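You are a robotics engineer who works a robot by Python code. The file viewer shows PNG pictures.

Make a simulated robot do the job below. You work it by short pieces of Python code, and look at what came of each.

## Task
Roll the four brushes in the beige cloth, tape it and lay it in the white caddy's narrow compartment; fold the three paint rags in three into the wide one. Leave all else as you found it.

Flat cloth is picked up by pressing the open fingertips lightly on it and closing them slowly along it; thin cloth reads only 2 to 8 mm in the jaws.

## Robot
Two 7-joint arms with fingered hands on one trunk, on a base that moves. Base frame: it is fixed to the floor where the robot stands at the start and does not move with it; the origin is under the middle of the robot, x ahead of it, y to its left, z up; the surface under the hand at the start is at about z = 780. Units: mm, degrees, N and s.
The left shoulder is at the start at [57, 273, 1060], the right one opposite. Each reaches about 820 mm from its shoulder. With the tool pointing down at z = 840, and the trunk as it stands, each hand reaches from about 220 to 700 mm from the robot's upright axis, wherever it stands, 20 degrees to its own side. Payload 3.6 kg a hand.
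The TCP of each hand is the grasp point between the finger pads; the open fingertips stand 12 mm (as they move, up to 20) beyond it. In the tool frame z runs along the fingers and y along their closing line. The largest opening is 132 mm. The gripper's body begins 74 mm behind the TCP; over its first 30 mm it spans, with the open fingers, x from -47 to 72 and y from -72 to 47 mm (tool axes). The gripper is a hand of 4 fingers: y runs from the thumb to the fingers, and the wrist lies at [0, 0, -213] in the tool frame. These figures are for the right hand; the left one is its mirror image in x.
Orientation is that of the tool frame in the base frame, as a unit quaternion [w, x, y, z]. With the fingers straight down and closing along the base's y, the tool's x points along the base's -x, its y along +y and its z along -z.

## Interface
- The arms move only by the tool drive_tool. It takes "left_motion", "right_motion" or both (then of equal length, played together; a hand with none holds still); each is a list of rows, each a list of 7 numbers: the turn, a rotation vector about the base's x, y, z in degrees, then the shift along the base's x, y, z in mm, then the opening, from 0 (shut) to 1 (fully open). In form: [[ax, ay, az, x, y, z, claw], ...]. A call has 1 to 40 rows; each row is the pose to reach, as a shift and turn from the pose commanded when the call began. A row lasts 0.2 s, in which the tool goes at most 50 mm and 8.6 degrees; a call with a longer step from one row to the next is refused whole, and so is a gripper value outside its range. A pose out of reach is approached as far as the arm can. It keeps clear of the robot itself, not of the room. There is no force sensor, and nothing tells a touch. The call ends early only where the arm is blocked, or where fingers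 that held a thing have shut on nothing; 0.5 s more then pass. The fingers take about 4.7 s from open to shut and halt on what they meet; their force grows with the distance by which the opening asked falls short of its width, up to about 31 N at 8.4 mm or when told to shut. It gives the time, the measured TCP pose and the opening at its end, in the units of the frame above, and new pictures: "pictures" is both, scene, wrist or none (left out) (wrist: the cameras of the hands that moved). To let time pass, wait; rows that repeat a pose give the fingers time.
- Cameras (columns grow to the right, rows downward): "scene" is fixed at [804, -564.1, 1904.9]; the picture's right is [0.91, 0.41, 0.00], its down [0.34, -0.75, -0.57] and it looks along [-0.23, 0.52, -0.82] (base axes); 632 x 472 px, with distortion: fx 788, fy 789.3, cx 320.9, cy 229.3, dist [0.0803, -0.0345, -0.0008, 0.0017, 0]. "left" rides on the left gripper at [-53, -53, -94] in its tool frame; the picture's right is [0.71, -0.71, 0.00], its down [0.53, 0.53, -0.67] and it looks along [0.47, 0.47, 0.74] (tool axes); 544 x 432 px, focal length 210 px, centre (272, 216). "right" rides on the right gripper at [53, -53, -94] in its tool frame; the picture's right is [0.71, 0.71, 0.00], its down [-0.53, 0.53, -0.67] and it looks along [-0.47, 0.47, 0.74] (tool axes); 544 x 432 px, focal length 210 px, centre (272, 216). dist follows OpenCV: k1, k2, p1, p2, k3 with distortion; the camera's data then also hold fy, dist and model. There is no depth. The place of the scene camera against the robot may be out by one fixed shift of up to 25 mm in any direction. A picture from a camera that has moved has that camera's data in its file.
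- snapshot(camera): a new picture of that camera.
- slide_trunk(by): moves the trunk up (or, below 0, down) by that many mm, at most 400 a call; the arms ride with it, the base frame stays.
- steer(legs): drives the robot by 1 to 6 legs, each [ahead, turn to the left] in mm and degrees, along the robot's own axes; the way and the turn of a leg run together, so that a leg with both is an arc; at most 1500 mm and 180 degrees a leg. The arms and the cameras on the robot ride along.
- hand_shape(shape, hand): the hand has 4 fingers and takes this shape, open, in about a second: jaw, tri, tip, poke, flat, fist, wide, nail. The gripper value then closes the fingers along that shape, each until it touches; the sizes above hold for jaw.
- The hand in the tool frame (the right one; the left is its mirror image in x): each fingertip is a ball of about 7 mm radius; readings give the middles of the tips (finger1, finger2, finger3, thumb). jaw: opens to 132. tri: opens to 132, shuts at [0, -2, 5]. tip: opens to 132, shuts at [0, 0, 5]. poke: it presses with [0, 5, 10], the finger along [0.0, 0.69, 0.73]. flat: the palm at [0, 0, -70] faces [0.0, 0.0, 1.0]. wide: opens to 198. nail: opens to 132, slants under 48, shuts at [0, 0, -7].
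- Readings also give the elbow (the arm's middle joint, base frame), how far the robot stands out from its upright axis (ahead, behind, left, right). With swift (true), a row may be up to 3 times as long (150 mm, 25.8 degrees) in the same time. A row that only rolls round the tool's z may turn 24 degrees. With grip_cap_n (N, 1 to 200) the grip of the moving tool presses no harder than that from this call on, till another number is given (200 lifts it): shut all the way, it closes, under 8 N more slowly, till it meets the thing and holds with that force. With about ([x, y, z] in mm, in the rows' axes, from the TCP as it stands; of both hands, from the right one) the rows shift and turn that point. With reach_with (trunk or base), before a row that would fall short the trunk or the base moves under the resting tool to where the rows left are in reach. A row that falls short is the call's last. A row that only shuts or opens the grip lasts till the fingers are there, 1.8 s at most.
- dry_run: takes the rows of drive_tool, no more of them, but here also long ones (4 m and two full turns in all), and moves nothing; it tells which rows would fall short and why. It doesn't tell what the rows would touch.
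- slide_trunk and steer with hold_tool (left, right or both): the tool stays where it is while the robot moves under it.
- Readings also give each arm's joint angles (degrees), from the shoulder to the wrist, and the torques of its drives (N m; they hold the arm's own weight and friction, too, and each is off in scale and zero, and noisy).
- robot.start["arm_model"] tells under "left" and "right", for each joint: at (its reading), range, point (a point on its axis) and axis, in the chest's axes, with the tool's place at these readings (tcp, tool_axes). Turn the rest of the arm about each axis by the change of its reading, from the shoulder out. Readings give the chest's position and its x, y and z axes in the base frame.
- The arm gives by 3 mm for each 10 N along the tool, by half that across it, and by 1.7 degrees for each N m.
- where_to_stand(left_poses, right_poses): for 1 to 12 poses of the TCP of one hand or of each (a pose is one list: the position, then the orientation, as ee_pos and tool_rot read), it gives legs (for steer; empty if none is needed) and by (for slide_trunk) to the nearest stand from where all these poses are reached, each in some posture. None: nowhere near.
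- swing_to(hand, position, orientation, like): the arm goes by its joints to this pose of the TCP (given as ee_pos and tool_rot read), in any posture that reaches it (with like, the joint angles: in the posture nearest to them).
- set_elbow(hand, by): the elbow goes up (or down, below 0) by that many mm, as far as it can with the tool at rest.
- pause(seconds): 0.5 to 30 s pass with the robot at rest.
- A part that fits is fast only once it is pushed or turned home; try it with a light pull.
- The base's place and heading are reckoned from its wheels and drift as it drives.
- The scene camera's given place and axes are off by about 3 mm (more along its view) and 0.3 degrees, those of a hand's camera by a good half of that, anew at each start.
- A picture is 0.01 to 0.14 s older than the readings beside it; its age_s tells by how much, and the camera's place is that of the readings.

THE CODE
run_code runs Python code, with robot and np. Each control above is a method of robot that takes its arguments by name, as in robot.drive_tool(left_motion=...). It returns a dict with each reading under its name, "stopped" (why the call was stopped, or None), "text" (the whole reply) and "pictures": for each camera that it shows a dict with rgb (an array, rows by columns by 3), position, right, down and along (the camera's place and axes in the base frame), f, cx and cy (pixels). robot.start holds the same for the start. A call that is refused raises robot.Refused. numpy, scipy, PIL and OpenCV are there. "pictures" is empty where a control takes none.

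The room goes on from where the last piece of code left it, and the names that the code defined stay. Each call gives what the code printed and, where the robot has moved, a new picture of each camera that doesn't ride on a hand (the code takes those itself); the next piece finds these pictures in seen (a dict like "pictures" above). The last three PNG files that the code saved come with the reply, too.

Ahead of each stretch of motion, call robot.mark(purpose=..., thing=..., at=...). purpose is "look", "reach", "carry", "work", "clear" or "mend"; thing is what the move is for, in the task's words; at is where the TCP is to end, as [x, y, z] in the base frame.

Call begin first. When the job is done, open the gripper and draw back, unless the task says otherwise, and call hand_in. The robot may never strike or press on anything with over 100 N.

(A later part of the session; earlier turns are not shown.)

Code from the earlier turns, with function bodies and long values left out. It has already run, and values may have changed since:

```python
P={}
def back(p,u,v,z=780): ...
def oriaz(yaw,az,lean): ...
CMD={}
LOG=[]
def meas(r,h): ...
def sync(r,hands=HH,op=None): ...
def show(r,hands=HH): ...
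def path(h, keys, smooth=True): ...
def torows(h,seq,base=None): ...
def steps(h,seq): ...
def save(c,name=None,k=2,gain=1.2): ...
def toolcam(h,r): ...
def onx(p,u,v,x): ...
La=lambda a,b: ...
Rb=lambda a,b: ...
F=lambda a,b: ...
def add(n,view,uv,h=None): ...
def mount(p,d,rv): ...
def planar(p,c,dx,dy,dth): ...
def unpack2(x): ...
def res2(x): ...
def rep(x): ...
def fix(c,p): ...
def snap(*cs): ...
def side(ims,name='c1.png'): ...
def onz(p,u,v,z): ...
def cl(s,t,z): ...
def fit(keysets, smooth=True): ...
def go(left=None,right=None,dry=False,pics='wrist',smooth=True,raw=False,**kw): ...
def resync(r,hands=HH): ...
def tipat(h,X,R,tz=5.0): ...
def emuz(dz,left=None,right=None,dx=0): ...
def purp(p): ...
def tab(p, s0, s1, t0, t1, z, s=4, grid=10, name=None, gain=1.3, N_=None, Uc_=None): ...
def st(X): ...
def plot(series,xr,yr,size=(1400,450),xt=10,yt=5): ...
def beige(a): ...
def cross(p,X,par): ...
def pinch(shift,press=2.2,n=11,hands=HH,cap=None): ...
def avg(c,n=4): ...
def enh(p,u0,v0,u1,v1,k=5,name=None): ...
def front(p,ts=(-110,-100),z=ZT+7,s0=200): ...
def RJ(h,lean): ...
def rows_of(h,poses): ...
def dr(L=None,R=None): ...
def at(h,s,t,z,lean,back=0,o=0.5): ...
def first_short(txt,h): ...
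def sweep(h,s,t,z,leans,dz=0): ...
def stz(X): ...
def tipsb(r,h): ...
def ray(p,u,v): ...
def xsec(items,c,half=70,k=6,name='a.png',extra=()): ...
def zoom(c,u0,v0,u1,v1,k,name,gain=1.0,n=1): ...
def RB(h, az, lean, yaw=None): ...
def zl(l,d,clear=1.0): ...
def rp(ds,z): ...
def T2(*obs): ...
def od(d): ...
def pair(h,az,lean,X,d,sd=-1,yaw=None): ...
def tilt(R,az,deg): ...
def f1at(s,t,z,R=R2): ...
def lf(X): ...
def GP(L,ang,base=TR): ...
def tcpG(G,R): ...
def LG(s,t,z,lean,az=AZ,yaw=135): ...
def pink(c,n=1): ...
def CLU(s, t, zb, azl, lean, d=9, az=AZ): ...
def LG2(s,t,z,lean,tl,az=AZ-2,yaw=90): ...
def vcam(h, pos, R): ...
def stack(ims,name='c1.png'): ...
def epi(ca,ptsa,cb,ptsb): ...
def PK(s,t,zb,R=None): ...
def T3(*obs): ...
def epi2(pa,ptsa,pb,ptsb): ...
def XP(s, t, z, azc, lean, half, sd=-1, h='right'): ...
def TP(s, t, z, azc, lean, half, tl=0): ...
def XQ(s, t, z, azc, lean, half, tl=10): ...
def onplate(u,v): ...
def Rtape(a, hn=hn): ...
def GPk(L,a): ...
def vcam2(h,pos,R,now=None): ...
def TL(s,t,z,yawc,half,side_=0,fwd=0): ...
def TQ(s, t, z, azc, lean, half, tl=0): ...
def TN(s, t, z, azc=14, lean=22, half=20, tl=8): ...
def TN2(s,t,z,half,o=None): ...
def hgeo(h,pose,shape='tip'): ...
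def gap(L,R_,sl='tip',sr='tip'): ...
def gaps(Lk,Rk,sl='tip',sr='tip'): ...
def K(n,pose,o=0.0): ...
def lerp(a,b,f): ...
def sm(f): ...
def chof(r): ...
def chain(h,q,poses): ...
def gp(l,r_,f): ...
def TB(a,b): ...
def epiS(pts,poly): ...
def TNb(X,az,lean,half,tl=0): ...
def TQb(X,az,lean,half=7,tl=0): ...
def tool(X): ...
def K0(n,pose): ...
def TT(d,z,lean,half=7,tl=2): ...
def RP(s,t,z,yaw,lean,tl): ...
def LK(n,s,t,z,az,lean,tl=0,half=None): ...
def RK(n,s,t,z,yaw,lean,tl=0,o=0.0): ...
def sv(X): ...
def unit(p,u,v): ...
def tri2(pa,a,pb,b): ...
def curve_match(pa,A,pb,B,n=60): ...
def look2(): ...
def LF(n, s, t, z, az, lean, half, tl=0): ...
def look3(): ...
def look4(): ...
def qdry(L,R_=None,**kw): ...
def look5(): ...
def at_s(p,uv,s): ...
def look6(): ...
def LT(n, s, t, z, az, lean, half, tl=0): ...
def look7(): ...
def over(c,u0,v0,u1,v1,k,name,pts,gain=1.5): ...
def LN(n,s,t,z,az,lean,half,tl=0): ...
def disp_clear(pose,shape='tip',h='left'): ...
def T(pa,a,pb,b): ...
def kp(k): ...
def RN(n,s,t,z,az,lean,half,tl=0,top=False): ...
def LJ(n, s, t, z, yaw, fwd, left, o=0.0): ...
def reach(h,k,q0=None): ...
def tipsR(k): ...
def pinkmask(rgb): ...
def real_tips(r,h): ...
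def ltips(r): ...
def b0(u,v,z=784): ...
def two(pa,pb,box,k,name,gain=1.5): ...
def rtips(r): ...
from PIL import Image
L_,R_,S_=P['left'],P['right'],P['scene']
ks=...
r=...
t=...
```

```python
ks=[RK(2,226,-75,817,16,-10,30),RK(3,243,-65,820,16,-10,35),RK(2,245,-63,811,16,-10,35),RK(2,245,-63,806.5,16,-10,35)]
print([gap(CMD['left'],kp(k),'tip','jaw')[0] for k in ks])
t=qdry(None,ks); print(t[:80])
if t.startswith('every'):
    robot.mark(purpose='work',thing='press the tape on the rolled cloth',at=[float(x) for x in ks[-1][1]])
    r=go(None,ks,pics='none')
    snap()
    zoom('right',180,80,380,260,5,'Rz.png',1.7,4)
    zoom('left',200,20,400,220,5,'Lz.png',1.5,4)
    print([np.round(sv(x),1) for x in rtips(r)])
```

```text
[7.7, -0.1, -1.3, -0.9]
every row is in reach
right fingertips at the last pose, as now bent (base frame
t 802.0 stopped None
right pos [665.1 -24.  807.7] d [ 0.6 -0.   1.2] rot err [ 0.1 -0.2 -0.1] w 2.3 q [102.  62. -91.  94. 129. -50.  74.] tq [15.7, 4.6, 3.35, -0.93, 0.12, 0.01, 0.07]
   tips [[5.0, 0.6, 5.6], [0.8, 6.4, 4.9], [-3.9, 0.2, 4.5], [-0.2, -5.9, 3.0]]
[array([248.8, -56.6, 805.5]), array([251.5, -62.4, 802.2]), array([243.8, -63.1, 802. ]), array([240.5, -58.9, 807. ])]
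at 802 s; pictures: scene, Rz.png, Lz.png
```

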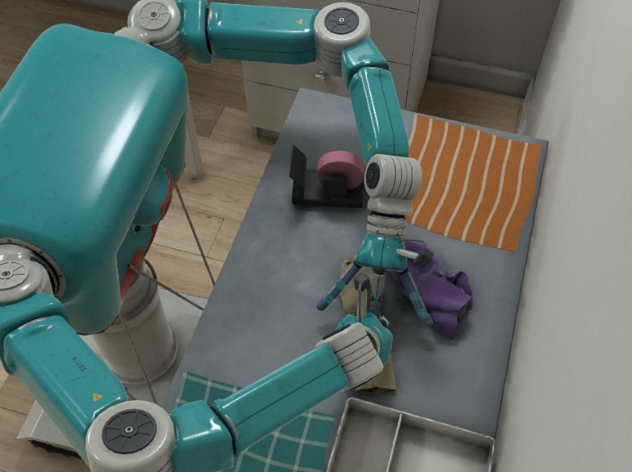

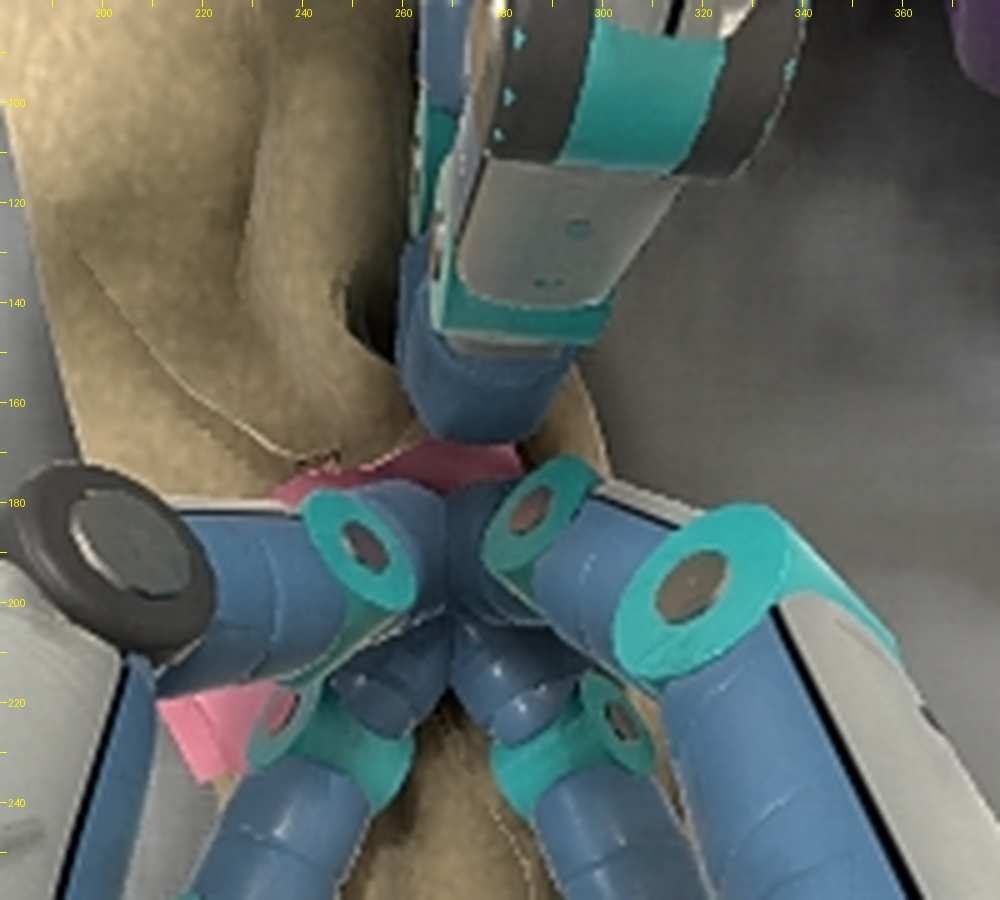

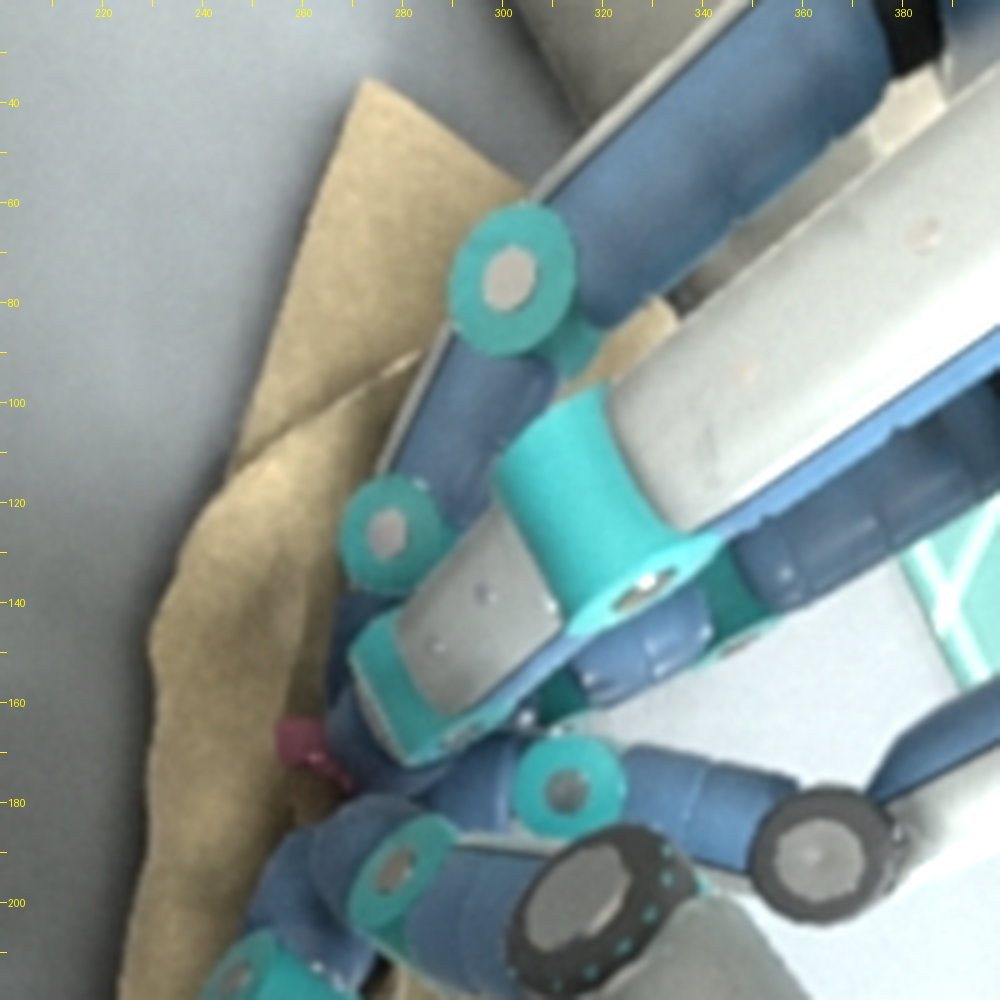

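```python
kr=[RK(1,245,-63,804.5,16,-10,35),RK(8,245,-63,804.5,16,-10,35)]
kl=[LN(1,245,-38,817,-82,49,7),LN(2,245,-34,817,-82,49,12),LN(2,246,-28,817,-82,49,13),LN(2,247,-19,819,-82,49,13),LN(2,246,-6,830,-82,49,13)]
print([gap(kp(k),kp(kr[0]),'tip','jaw')[0] for k in kl],[disp_clear(kp(k)) for k in kl])
t=qdry(kl,kr); print(t[:80])
if t.startswith('every'):
    robot.mark(purpose='clear',thing='let go of the tape',at=[float(x) for x in kl[-1][1]])
    r=go(kl,kr,pics='none')
    snap()
    zoom('right',180,80,380,260,5,'Rz.png',1.7,4)
    zoom('left',200,20,400,220,5,'Lz.png',1.5,4)
    print([np.round(sv(x),1) for x in rtips(r)])
```

```text
[-0.7, 0.0, 4.1, 12.4, 26.7] [(np.float64(53.0), np.float64(18.7)), (np.float64(51.1), np.float64(15.9)), (np.float64(49.1), np.float64(15.4)), (np.float64(46.8), np.float64(17.4)), (np.float64(46.7), np.float64(28.4))]
every row is in reach
left fingertips at the last pose, as now bent (base frame)
t 804.2 stopped None
left pos [658.1  37.1 832.5] d [-0.1  0.7 -0.8] rot err [-0.1  0.1  0.1] w 12.1 q [ 97.  39. -76.  84. -63.  43. -31.] tq [15.66, 4.27, 6.12, -0.78, 0.32, -0.39, 0.15]
   tips [[-96.7, 0.2, -10.6], [0.4, 12.0, 5.1], [89.7, -0.6, -3.5], [0.4, -12.4, 5.4]]
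right pos [665.1 -23.8 807.2] d [0.6 0.2 2.7] rot err [ 0.2 -0.2  0.1] w 2.3 q [102.  62. -91.  94. 129. -50.  74.] tq [13.87, 4.03, 2.68, -0.46, -0.03, -0.12, 0.03]
   tips [[5.0, 0.6, 5.6], [0.8, 6.4, 4.9], [-3.9, 0.2, 4.5], [-0.2, -5.9, 3.0]]
[array([248.8, -56.4, 805.1]), array([251.5, -62.2, 801.7]), array([243.8, -62.9, 801.5]), array([240.5, -58.7, 806.5])]
at 804 s; pictures: scene, Rz.png, Lz.png
```

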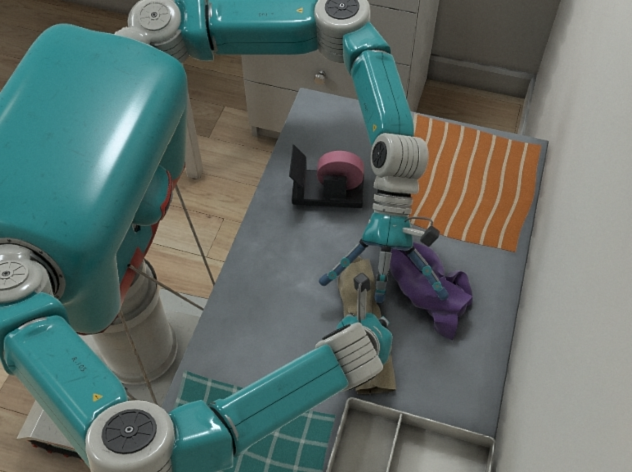

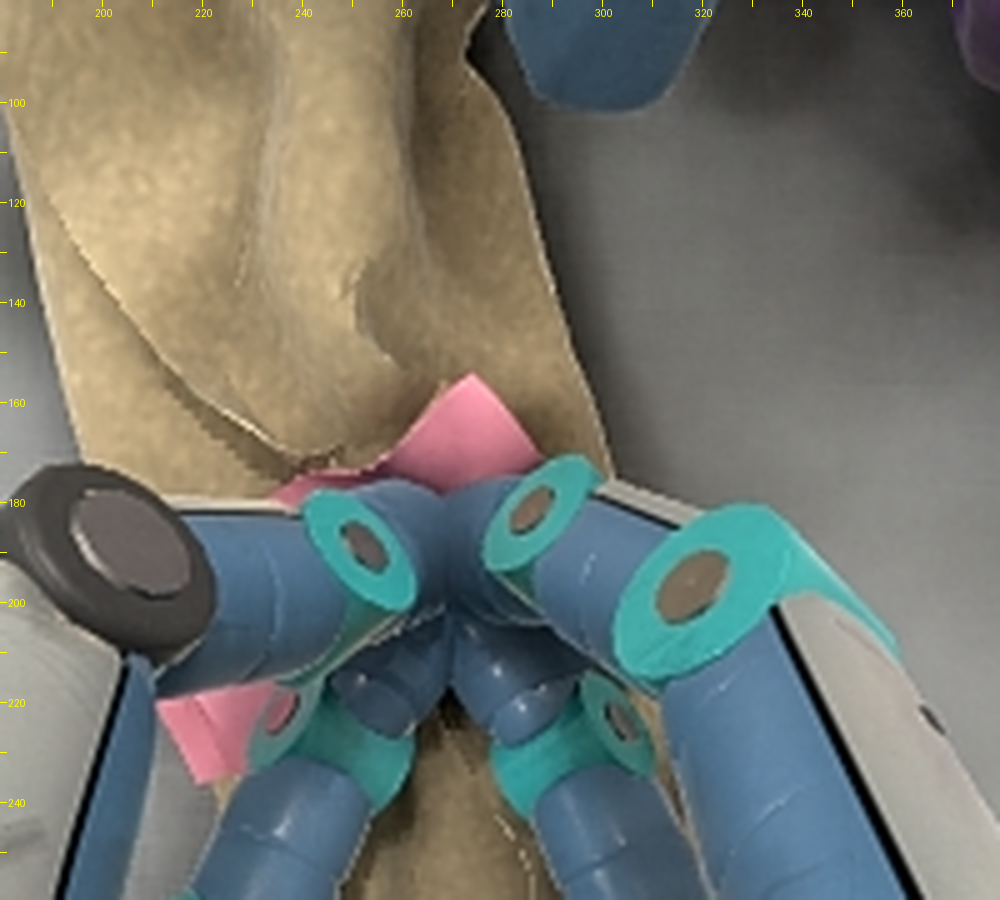

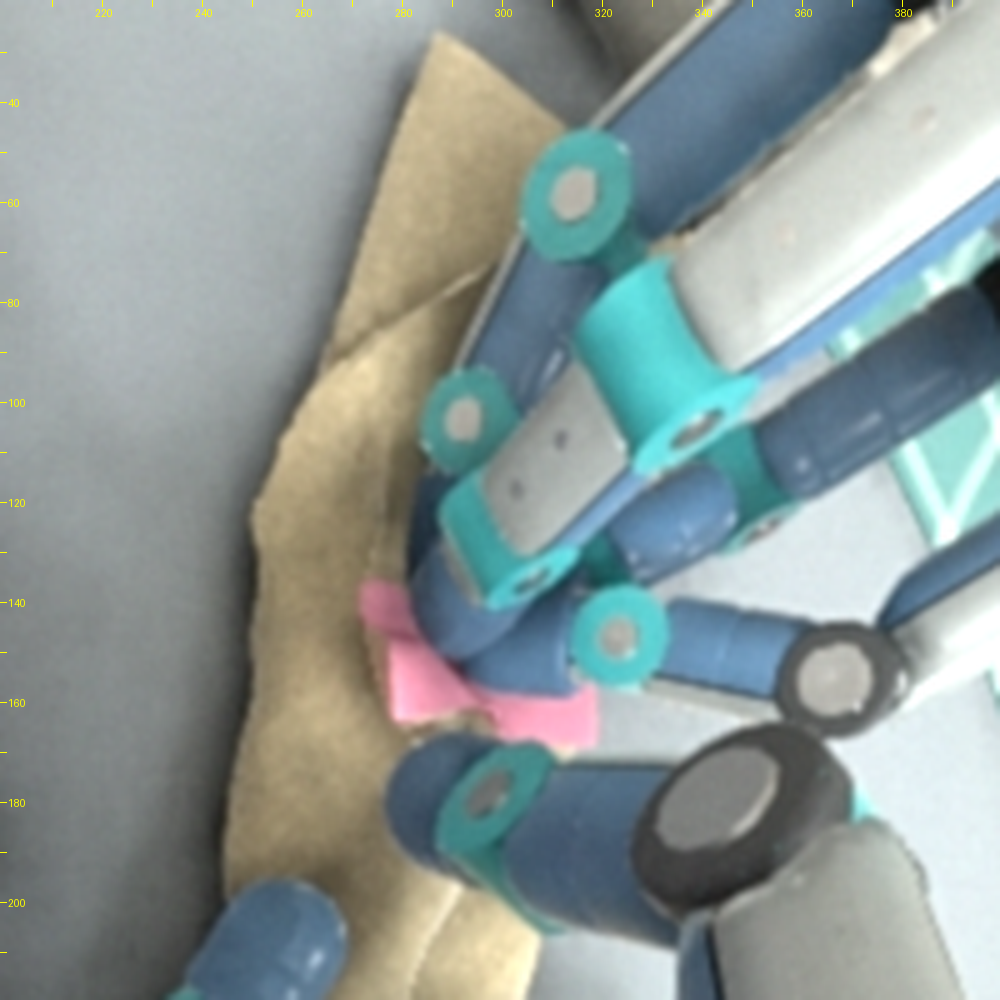

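```python
kl=[LN(4,240,25,852,-82,45,13)]
ks=[RK(2,246,-60,815,16,-10,28),RK(2,248,-51,812,16,-10,20),RK(2,248,-50,803.5,16,-10,18),RK(1,248,-50,803.5,16,-10,18)]
print([gap(kp(kl[0]),kp(k),'tip','jaw')[0] for k in ks],[disp_clear(kp(k)) for k in kl])
t=qdry(kl,ks); print(t[:80])
if t.startswith('every'):
    robot.mark(purpose='work',thing='press the tape on the rolled cloth',at=[float(x) for x in ks[-1][1]])
    r=go(kl,ks,pics='none',smooth=False)
    snap()
    zoom('right',180,100,380,300,5,'Rz.png',1.7,4)
    zoom('left',220,20,400,220,5,'Lz.png',1.5,4)
    print([np.round(sv(x),1) for x in rtips(r)])
```

```text
[48.0, 23.6, 17.8, 17.8] [(np.float64(48.6), np.float64(52.0))]
every row is in reach
left fingertips at the last pose, as now bent (base frame)
t 805.8 stopped None
left pos [648.9  66.9 855. ] d [ 0.1  0.6 -0.5] rot err [-0.3  0.1 -0.2] w 12.1 q [100.  44. -76.  86. -62.  48. -30.] tq [14.87, 3.48, 5.54, -1.03, 0.28, -0.39, 0.11]
   tips [[-96.7, 0.2, -10.6], [0.4, 12.0, 5.1], [89.7, -0.6, -3.5], [0.4, -12.4, 5.4]]
right pos [666.6 -10.7 806.8] d [0.6 0.  3.3] rot err [-0.1 -0.1  0. ] w 2.3 q [ 114.   54. -100.   93.  118.  -55.   87.] tq [15.03, 3.18, 2.49, -0.98, 0.06, 0.05, 0.04]
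   tips [[5.0, 0.6, 5.6], [0.8, 6.4, 4.9], [-3.9, 0.2, 4.5], [-0.2, -5.9, 3.0]]
[array([252. , -44.4, 803.2]), array([254.9, -50.9, 801.8]), array([247.2, -51.7, 801.3]), array([243.6, -46.3, 804.5])]
at 806 s; pictures: scene, Rz.png, Lz.png
```

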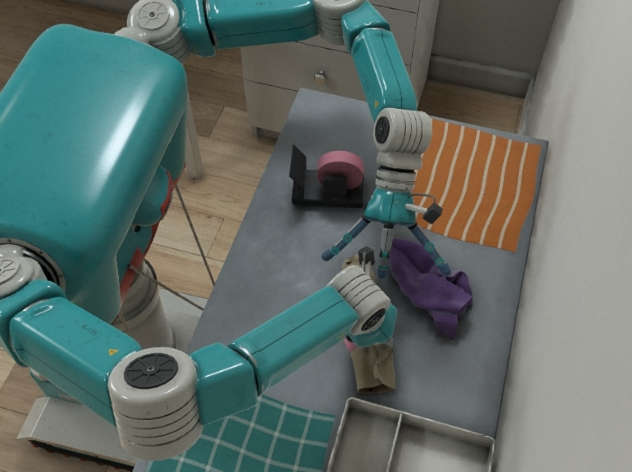

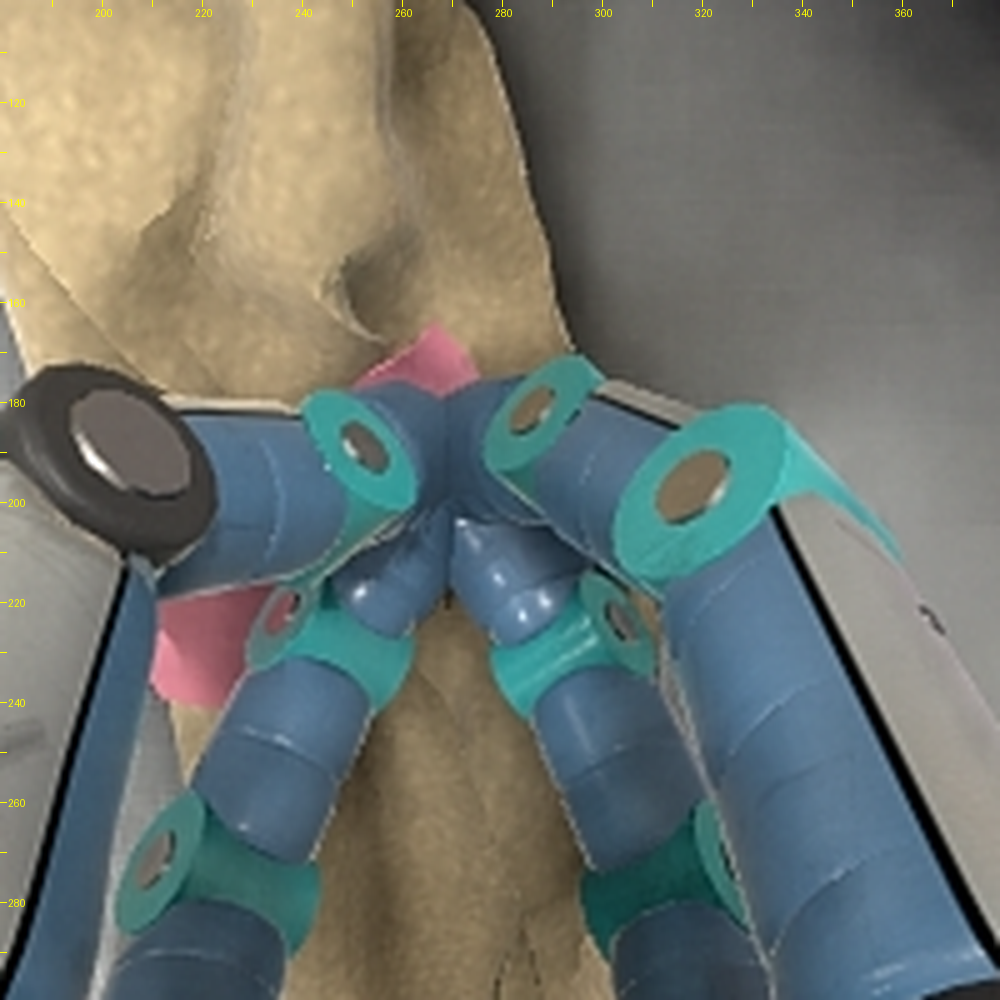

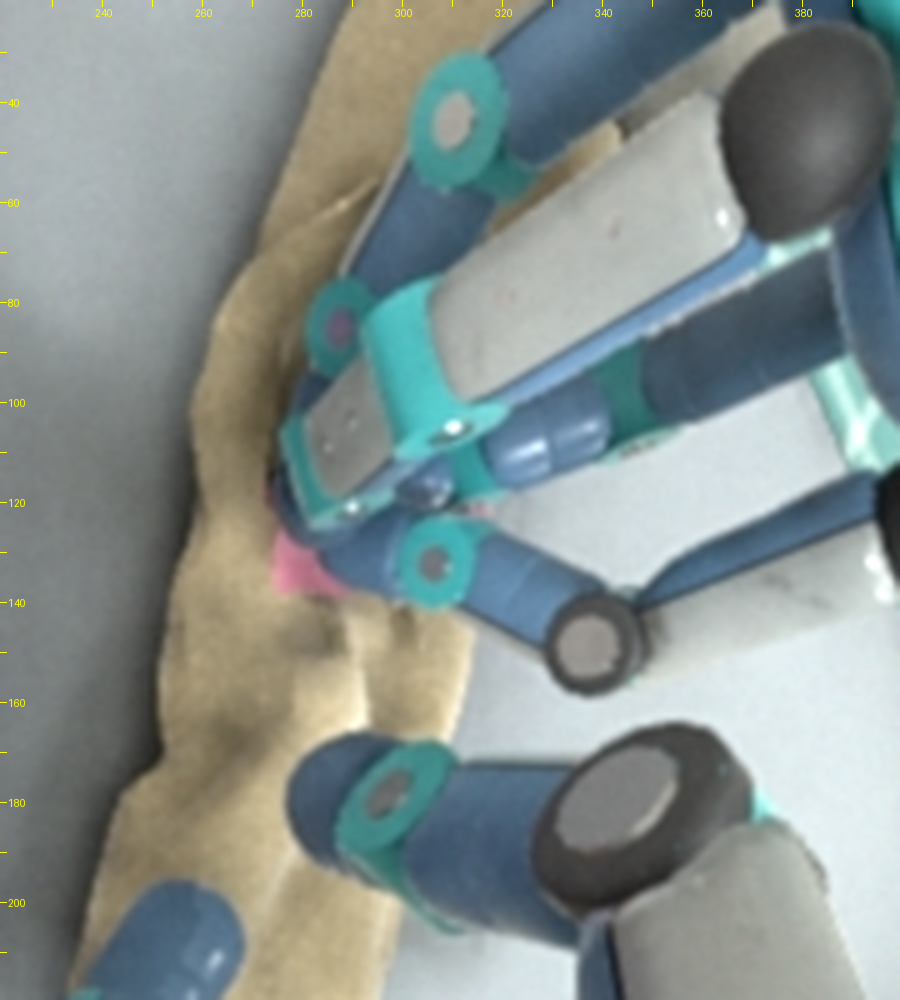

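```python
a=(16,-10,18)
ks=[RK(2,243,-54,813,*a),RK(2,236,-60,804,*a),RK(1,236,-60,804,*a),RK(2,234,-72,813,*a),RK(2,229,-82,804,*a),RK(1,229,-82,804,*a)]
t=qdry(None,ks); print(t[:80])
if t.startswith('every'):
    robot.mark(purpose='work',thing='press the tape on the rolled cloth',at=[float(x) for x in ks[-1][1]])
    r=go(None,ks,pics='none',smooth=False)
    print([np.round(sv(x),1) for x in rtips(r)])
    ks=[RK(2,229,-83,818,*a),RK(3,232,-108,850,16,-8,22)]
    robot.mark(purpose='clear',thing='the taped roll',at=[float(x) for x in ks[-1][1]])
    r=go(None,ks,pics='none')
    snap()
    zoom('right',200,60,400,260,5,'Rz.png',1.7,4)
    zoom('left',240,0,380,180,6,'Lz.png',1.5,4)
    zoom('scene',320,240,440,410,6,'Sz.png',1.4,4)
```

```text
every row is in reach
right fingertips at the last pose, as now bent (base frame
t 808.0 stopped None
right pos [651.2 -43.8 806. ] d [0.5 0.9 2. ] rot err [ 0. -0.  0.] w 2.3 q [ 114.   60. -100.  100.  116.  -54.   88.] tq [13.6, 3.1, 2.75, -1.19, -0.04, -0.02, 0.01]
   tips [[5.0, 0.6, 5.6], [0.8, 6.4, 4.9], [-3.9, 0.2, 4.5], [-0.2, -5.9, 3.0]]
[array([233. , -75.6, 802.4]), array([235.9, -82. , 801. ]), array([228.2, -82.9, 800.5]), array([224.6, -77.4, 803.7])]
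t 809.5 stopped None
right pos [657.1 -70.4 850.6] d [ 0.5 -0.2  0.6] rot err [-0.2  0.3 -0.1] w 4.3 q [114.  65. -97.  96. 125. -61.  80.] tq [15.68, 2.53, 3.76, -1.49, 0.07, 0.19, 0.11]
   tips [[6.5, 0.0, 5.1], [-0.1, 8.5, 4.6], [-6.2, -0.2, 5.2], [-0.5, -8.8, 4.0]]
at 809 s; pictures: scene, Rz.png, Lz.png, Sz.png
```

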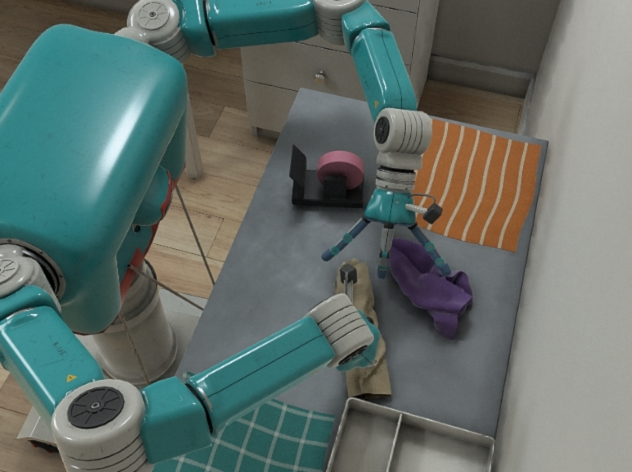

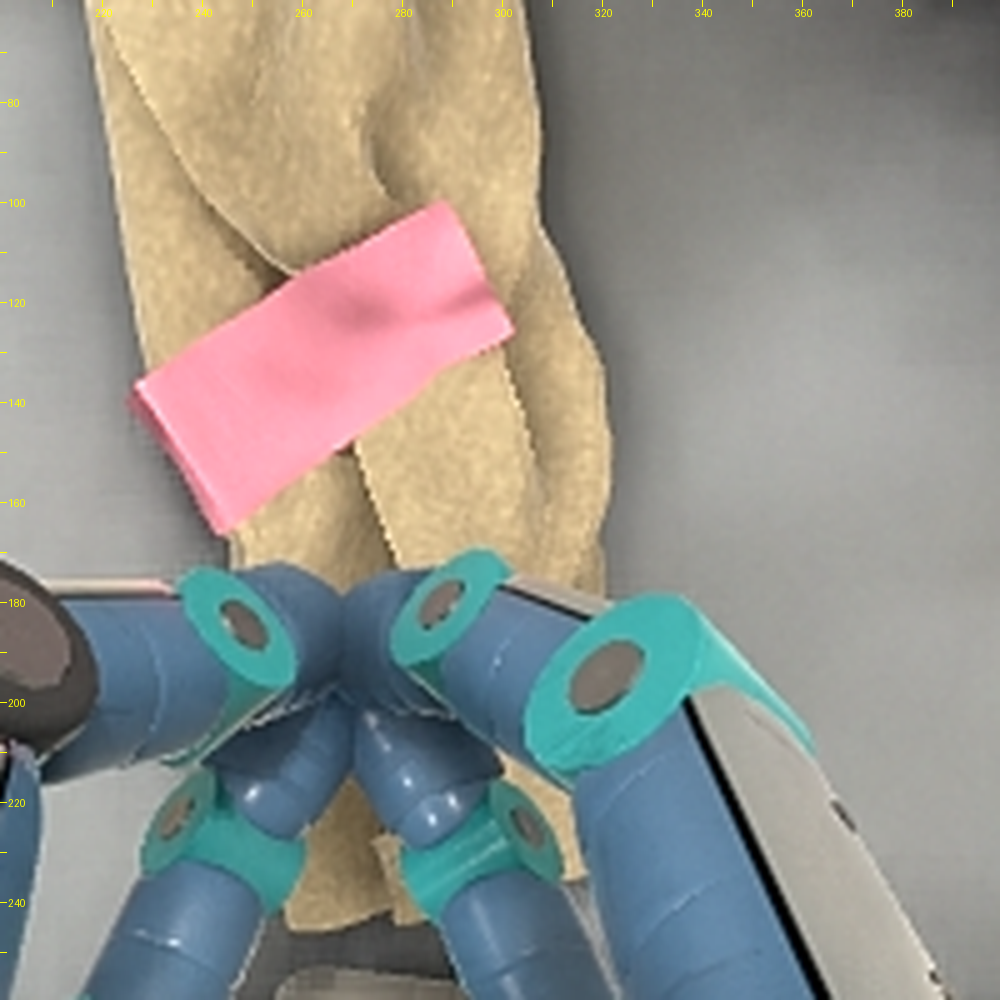

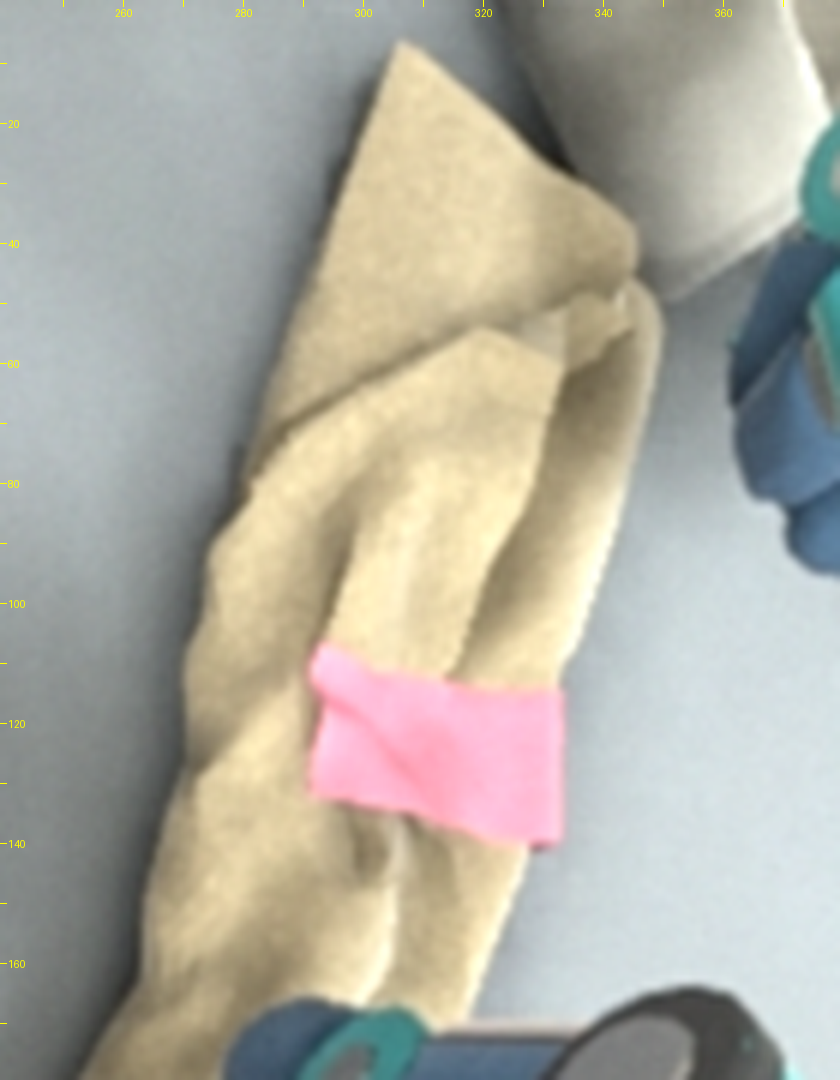

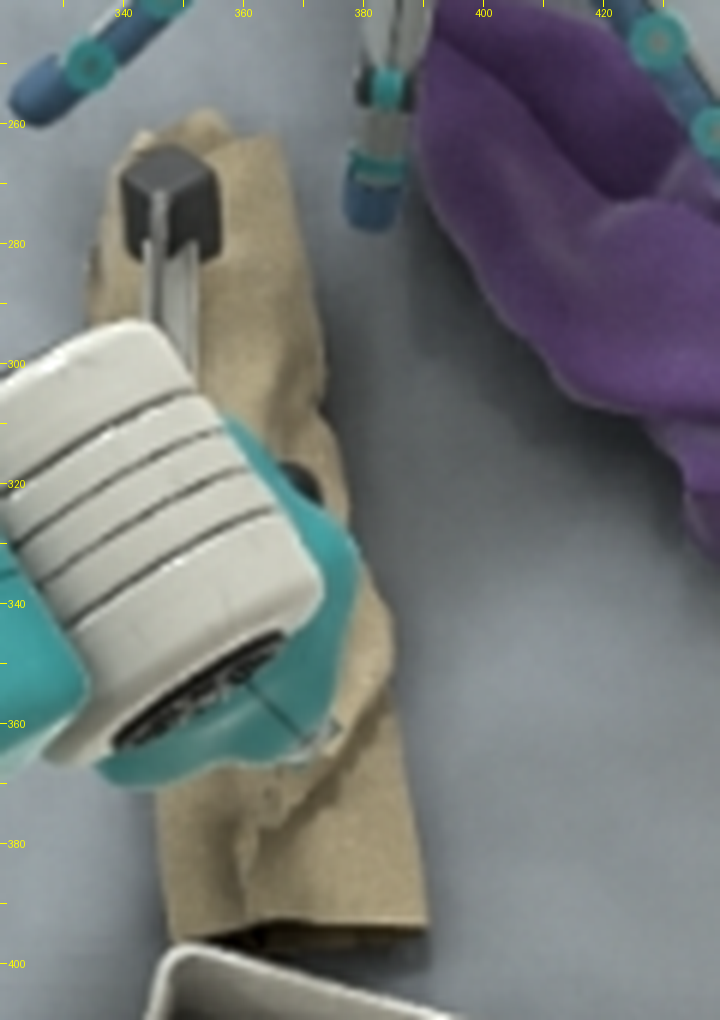

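```python
L_,R_,S_=P['left'],P['right'],P['scene']
print('B',T(L_,(291,131.5),R_,(288,100)),'A',T(L_,(293,107),R_,(302,126)),'NR',T(L_,(333,114),R_,(244,166.5)),'NL',T(L_,(333,140),R_,(227,136)))
f=lambda p,pts,z:[tuple(np.round(sv(back(p,u,v,z))[:2]).astype(int).tolist()) for u,v in pts]
print('near R',f(R_,((214,30),(216,60),(222,95),(229,131),(246,168),(257,243)),790))
print('far R',f(R_,((304,60),(308,100),(320,135),(320,175),(316,235)),790))
print('near L',f(L_,((317,168),(327,141),(336,103),(349,58)),790))
print('far L',f(L_,((252,178),(263,160),(270,115),(274,92),(281,75),(306,6)),790))
print('scene',f(S_,((342,261),(355,258),(365,262),(334,285),(373,300),(385,346),(346,375),(348,396),(391,393)),792))
print('hem R',f(R_,((222,70),(240,98),(258,114),(270,148),(279,172)),799))
Image.fromarray(np.clip(R_['rgb']*1.4,0,255).astype('uint8')).resize((1088,864),Image.LANCZOS).save('R.png')
Image.fromarray(np.clip(L_['rgb']*1.2,0,255).astype('uint8')).resize((1088,864),Image.LANCZOS).save('L.png')
print(LOG[-1]['text'])
```

```text
B (array([239.7, -49.2, 798.6]), np.float64(5.4)) A (array([253.5, -63.4, 801.3]), np.float64(5.3)) NR (array([ 218.2, -101.2,  798.8]), np.float64(6.6)) NL (array([202. , -82.1, 801.2]), np.float64(5.1))
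near R [(181, -19), (184, -35), (191, -55), (200, -77), (217, -102), (239, -166)]
far R [(244, -19), (253, -43), (270, -64), (279, -94), (292, -149)]
near L [(193, -56), (203, -86), (222, -123), (244, -171)]
far L [(239, 4), (242, -16), (264, -49), (274, -66), (280, -83), (305, -150)]
scene [(167, 61), (186, 73), (204, 70), (167, 12), (236, 4), (275, -69), (230, -134), (243, -166), (303, -142)]
hem R [(190, -42), (204, -55), (218, -62), (232, -82), (243, -98)]
t: 809.5
left_ee_pos: [649.2, 66.6, 855.0]
left_tool_rot: [0.046, -0.115, 0.916, -0.382]
left_width: 12.1
left_shape: tip
left_fingertips: [[-96.7, 0.2, -10.6], [0.4, 12.0, 5.1], [89.7, -0.6, -3.5], [0.4, -12.4, 5.4]]
left_joint angles: [99.6, 43.4, -75.6, 86.2, -61.9, 48.4, -29.7]
left_joint torques: [15.16, 3.66, 5.86, -1.19, 0.32, -0.42, 0.19]
left_elbow: [418.9, 429.1, 1005.9]
right_ee_pos: [657.1, -70.4, 850.6]
right_tool_rot: [-0.173, 0.823, 0.531, 0.102]
right_width: 4.3
right_shape: jaw
right_fingertips: [[6.5, 0.0, 5.1], [-0.1, 8.5, 4.6], [-6.2, -0.2, 5.2], [-0.5, -8.8, 4.0]]
right_joint angles: [114.3, 65.3, -96.8, 96.4, 125.4, -61.3, 79.5]
right_joint torques: [15.68, 2.53, 3.76, -1.49, 0.07, 0.19, 0.11]
right_elbow: [492.1, -388.0, 1085.9]
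right joints allow a turn about the tool's z of: [120.0, -260.0]
trunk travel left (down, up): [-226.0, 450.0]
robot x, y, heading: [116.0, 1.5, 9.7]
stands out: [640.0, 250.0, 430.0, 530.0]
chest position: [146.5, 10.4, 949.0]
chest axes: [[0.9727, 0.1666, -0.1613], [-0.1688, 0.9857, 0.0], [0.159, 0.0272, 0.9869]]
at 809 s; pictures: R.png, L.png
```

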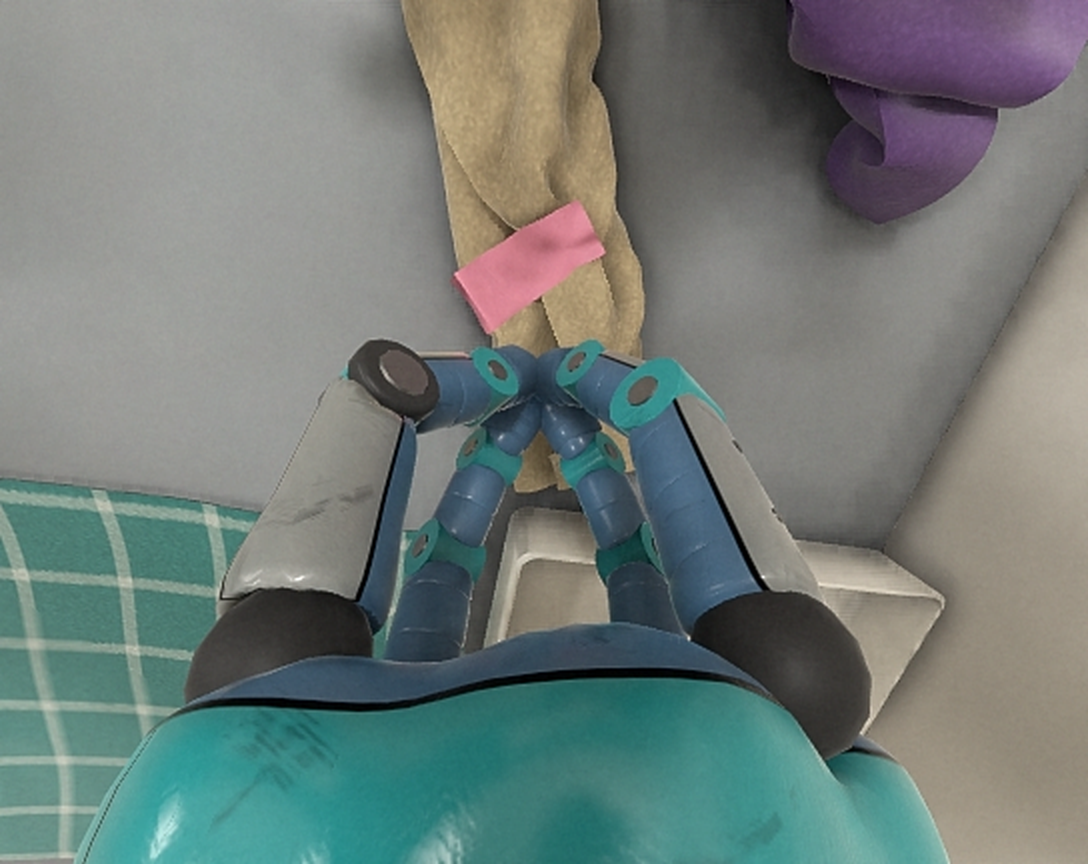

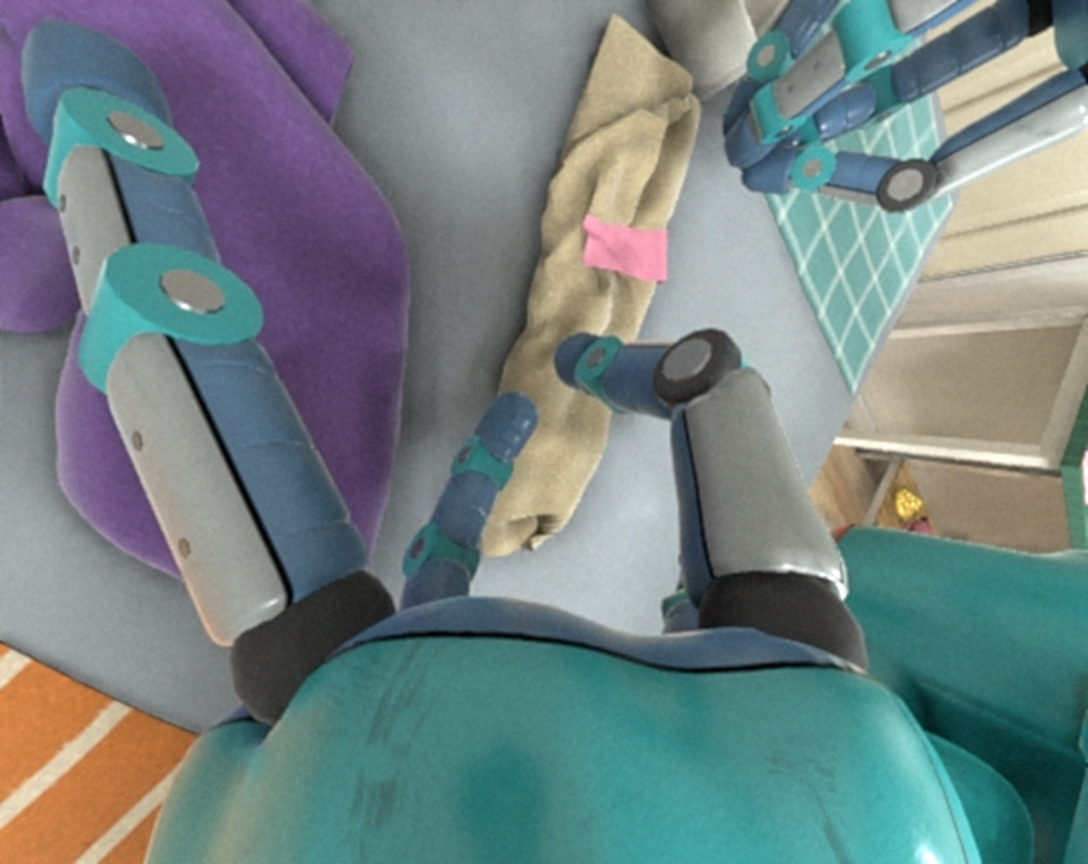

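```python
print('tape R',f(R_,((288,100),(302,126),(244,166.5),(227,136)),799))
kl=[LN(7,215,175,925,-75,35,20)]
kr0=RN(6,213,-50,862,23,8,26)
print('gap',gap(kp(kl[0]),kp(RN(6,213,-50,862,23,8,70)),'tip','tip')[0],gap(kp(kl[0]),kp(RN(6,213,-50,796,23,8,26)),'tip','tip')[0],disp_clear(kp(kl[0])))
for fr in (0.25,0.5,0.75):
    k=LN(7,240-25*fr,25+150*fr,852+73*fr,-82+7*fr,45-10*fr,20); print(fr,disp_clear(kp(k)))
kr=[(kr0[0],kr0[1],kr0[2],0.0)]
t=qdry(kl,kr); print(t[:200])
print(np.degrees((kr0[2]*CMD['right'][1].inv()).magnitude()))
for k in (RN(6,213,-50,796,23,8,26),RN(6,213,-50,880,23,8,7)):
    print(reach('right',k,np.array(LOG[-1]['right_joint angles'])))
```

```text
tape R [(237, -48), (252, -62), (215, -100), (200, -81)]
gap 129.6 155.5 (np.float64(46.8), np.float64(122.8))
0.25 (np.float64(44.9), np.float64(66.0))
0.5 (np.float64(39.3), np.float64(84.9))
0.75 (np.float64(37.2), np.float64(103.9))
every row is in reach
left fingertips at the last pose, as now bent (base frame): [[695.0, 252.0, 936.0], [605.0, 218.0, 917.0], [523.0, 181.0, 932.0], [612.0, 199.0, 932.0]]
right fingertips at the l
58.53177981073916
(0.03, [117, 48, -99, 99, 105, -67, 51])
(0.15, [123, 50, -94, 94, 113, -77, 47])
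at 809 s; pictures: scene
```

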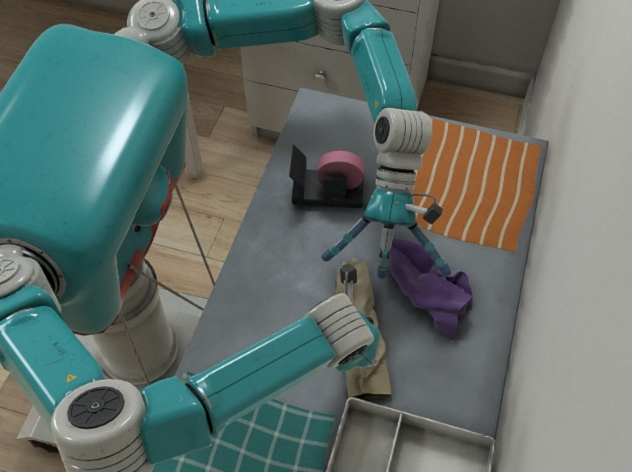

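```python
q0=np.array(LOG[-1]['right_joint angles'])
for k in (RN(6,287,-310,815,0.6,8,7),RN(6,287,-310,885,0.6,8,7),RN(6,250,-180,890,12,8,7)):
    print(reach('right',k,q0))
robot.mark(purpose='reach',thing='the taped roll of brushes',at=[float(x) for x in kr[0][1]])
kr=[(8,kr0[1],kr0[2],0.0)]
kl=[LN(8,215,175,925,-75,35,20)]
r=go(kl,kr,pics='none')
r=robot.hand_shape(shape='tip',hand='right'); CMD['right'][2]=1.0
show(r,('right',))
snap()
zoom('right',100,40,460,340,3,'Rz.png',1.5,2)
```

```text
(0.0, [111, 74, -102, 88, 106, -73, 35])
(0.01, [117, 75, -99, 83, 110, -82, 32])
(0.01, [121, 65, -97, 94, 111, -80, 41])
t 811.6 stopped None
left pos [607.6 212.4 928.8] d [ 0.5  0.6 -0.3] rot err [ 0.1  0.1 -0.2] w 26.1 q [106.  66. -75.  96. -58.  64. -26.] tq [13.15, 2.37, 5.41, -1.84, 0.3, -0.3, 0.09]
   tips [[-96.7, 0.2, -10.6], [-0.1, 19.9, 4.8], [89.7, -0.6, -3.5], [0.7, -19.1, 5.1]]
right pos [631.2 -14.5 867.1] d [0.6 0.5 0.1] rot err [0.1 0.1 0.2] w 4.3 q [122.  50. -95.  96. 111. -75.  47.] tq [15.93, 4.85, 3.45, -1.65, 0.0, 0.09, 0.09]
   tips [[6.5, 0.0, 5.1], [-0.1, 8.5, 4.6], [-6.2, -0.2, 5.2], [-0.5, -8.8, 4.0]]
t 812.5 stopped None
right pos [631.2 -14.7 867. ] d [0.6 0.3 0. ] rot err [0.1 0.1 0.1] w 131.0 q [122.  50. -95.  96. 111. -75.  47.] tq [16.04, 4.42, 3.47, -1.55, -0.01, 0.06, 0.03]
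   tips [[90.5, 0.3, -6.1], [-0.1, 72.0, 6.8], [-90.5, 0.3, -3.7], [-0.4, -69.6, 7.4]]
at 812 s; pictures: scene, Rz.png
```

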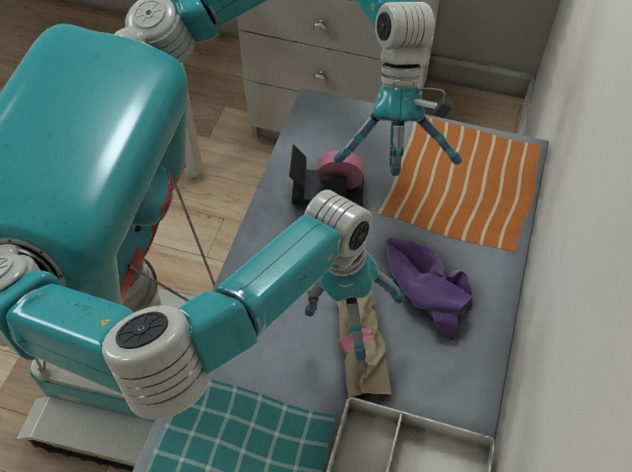

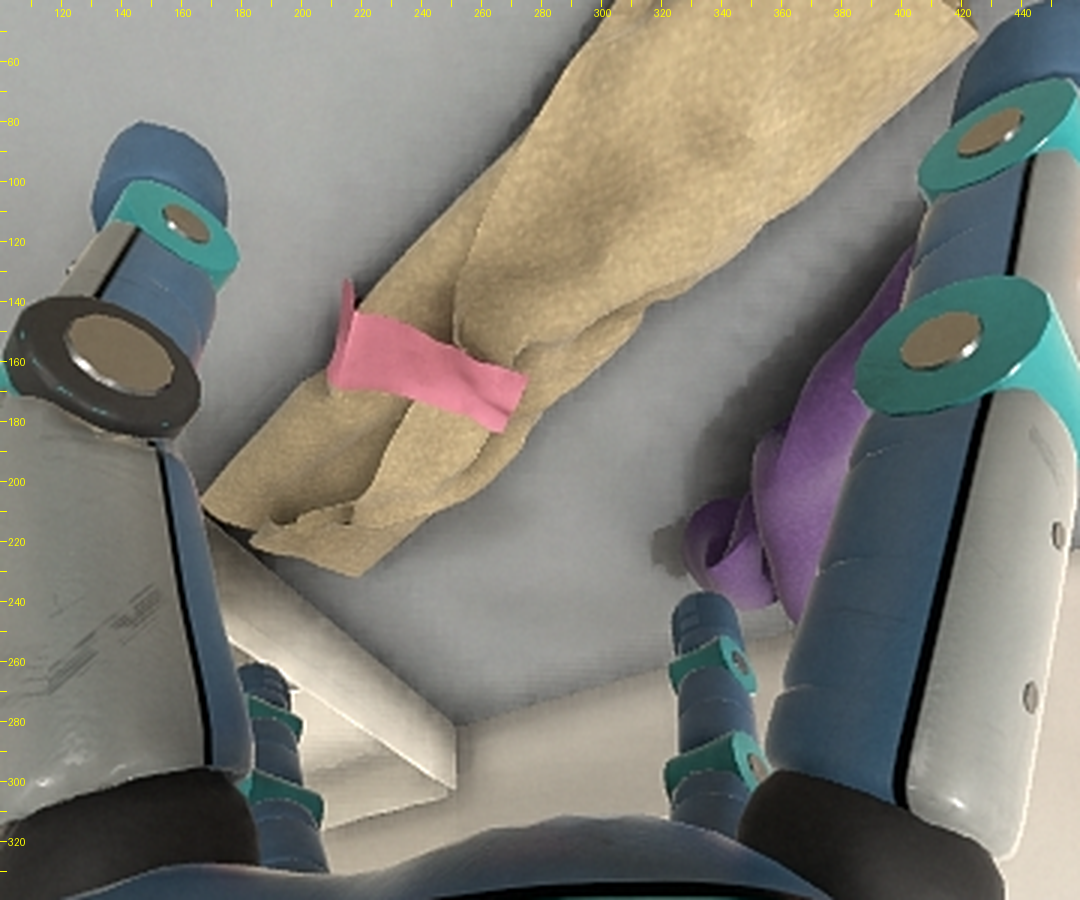

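```python
Rp=R_; R_=P['right']
print('B',T(Rp,(288,100),R_,(274.5,165)),'A',T(Rp,(302,126),R_,(267,183.5)),'NL',T(Rp,(227,136),R_,(218,143)),'NR',T(Rp,(244,166.5),R_,(210,168)),'tip',T(Rp,(225,140),R_,(215,133)))
print('near',f(R_,((303,42),(272,84),(245,114),(220,138),(200,168),(166,206)),790))
print('far',f(R_,((424,51),(380,95),(325,137),(285,172),(250,208),(218,231)),790))
print('hem',f(R_,((272,86),(256,115),(251,150),(236,174),(219,206)),799))
k=RN(1,213,-50,796,23,8,26)
pts=[(k[1]+k[2].apply(v),7,c) for v,c in (([0,-26,5],'red'),([0,26,5],'yellow'),([95,0,-8],'cyan'),([-95,0,-8],'cyan'))]
print([np.round(sv(p[0]),1) for p in pts])
over('right',140,0,440,260,3,'Rz.png',pts,1.4)
```

```text
B (array([236.1, -49.7, 802.4]), np.float64(2.1)) A (array([250.1, -63.1, 803.7]), np.float64(1.1)) NL (array([199.4, -81.6, 801.9]), np.float64(1.4)) NR (array([215. , -99.5, 802.4]), np.float64(0.5)) tip (array([197.4, -84.6, 787. ]), np.float64(0.8))
near [(169, -4), (182, -30), (193, -56), (201, -83), (218, -113), (241, -171)]
far [(205, 69), (221, 41), (237, -4), (255, -46), (283, -96), (301, -148)]
hem [(181, -31), (193, -48), (216, -63), (232, -85), (258, -119)]
[array([189.3, -60.1, 792.4]), array([236.7, -39.9, 799.6]), array([174.2,  36.7, 808.9]), array([ 248.5, -138.2,  808.9])]
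at 812 s; pictures: Rz.png
```

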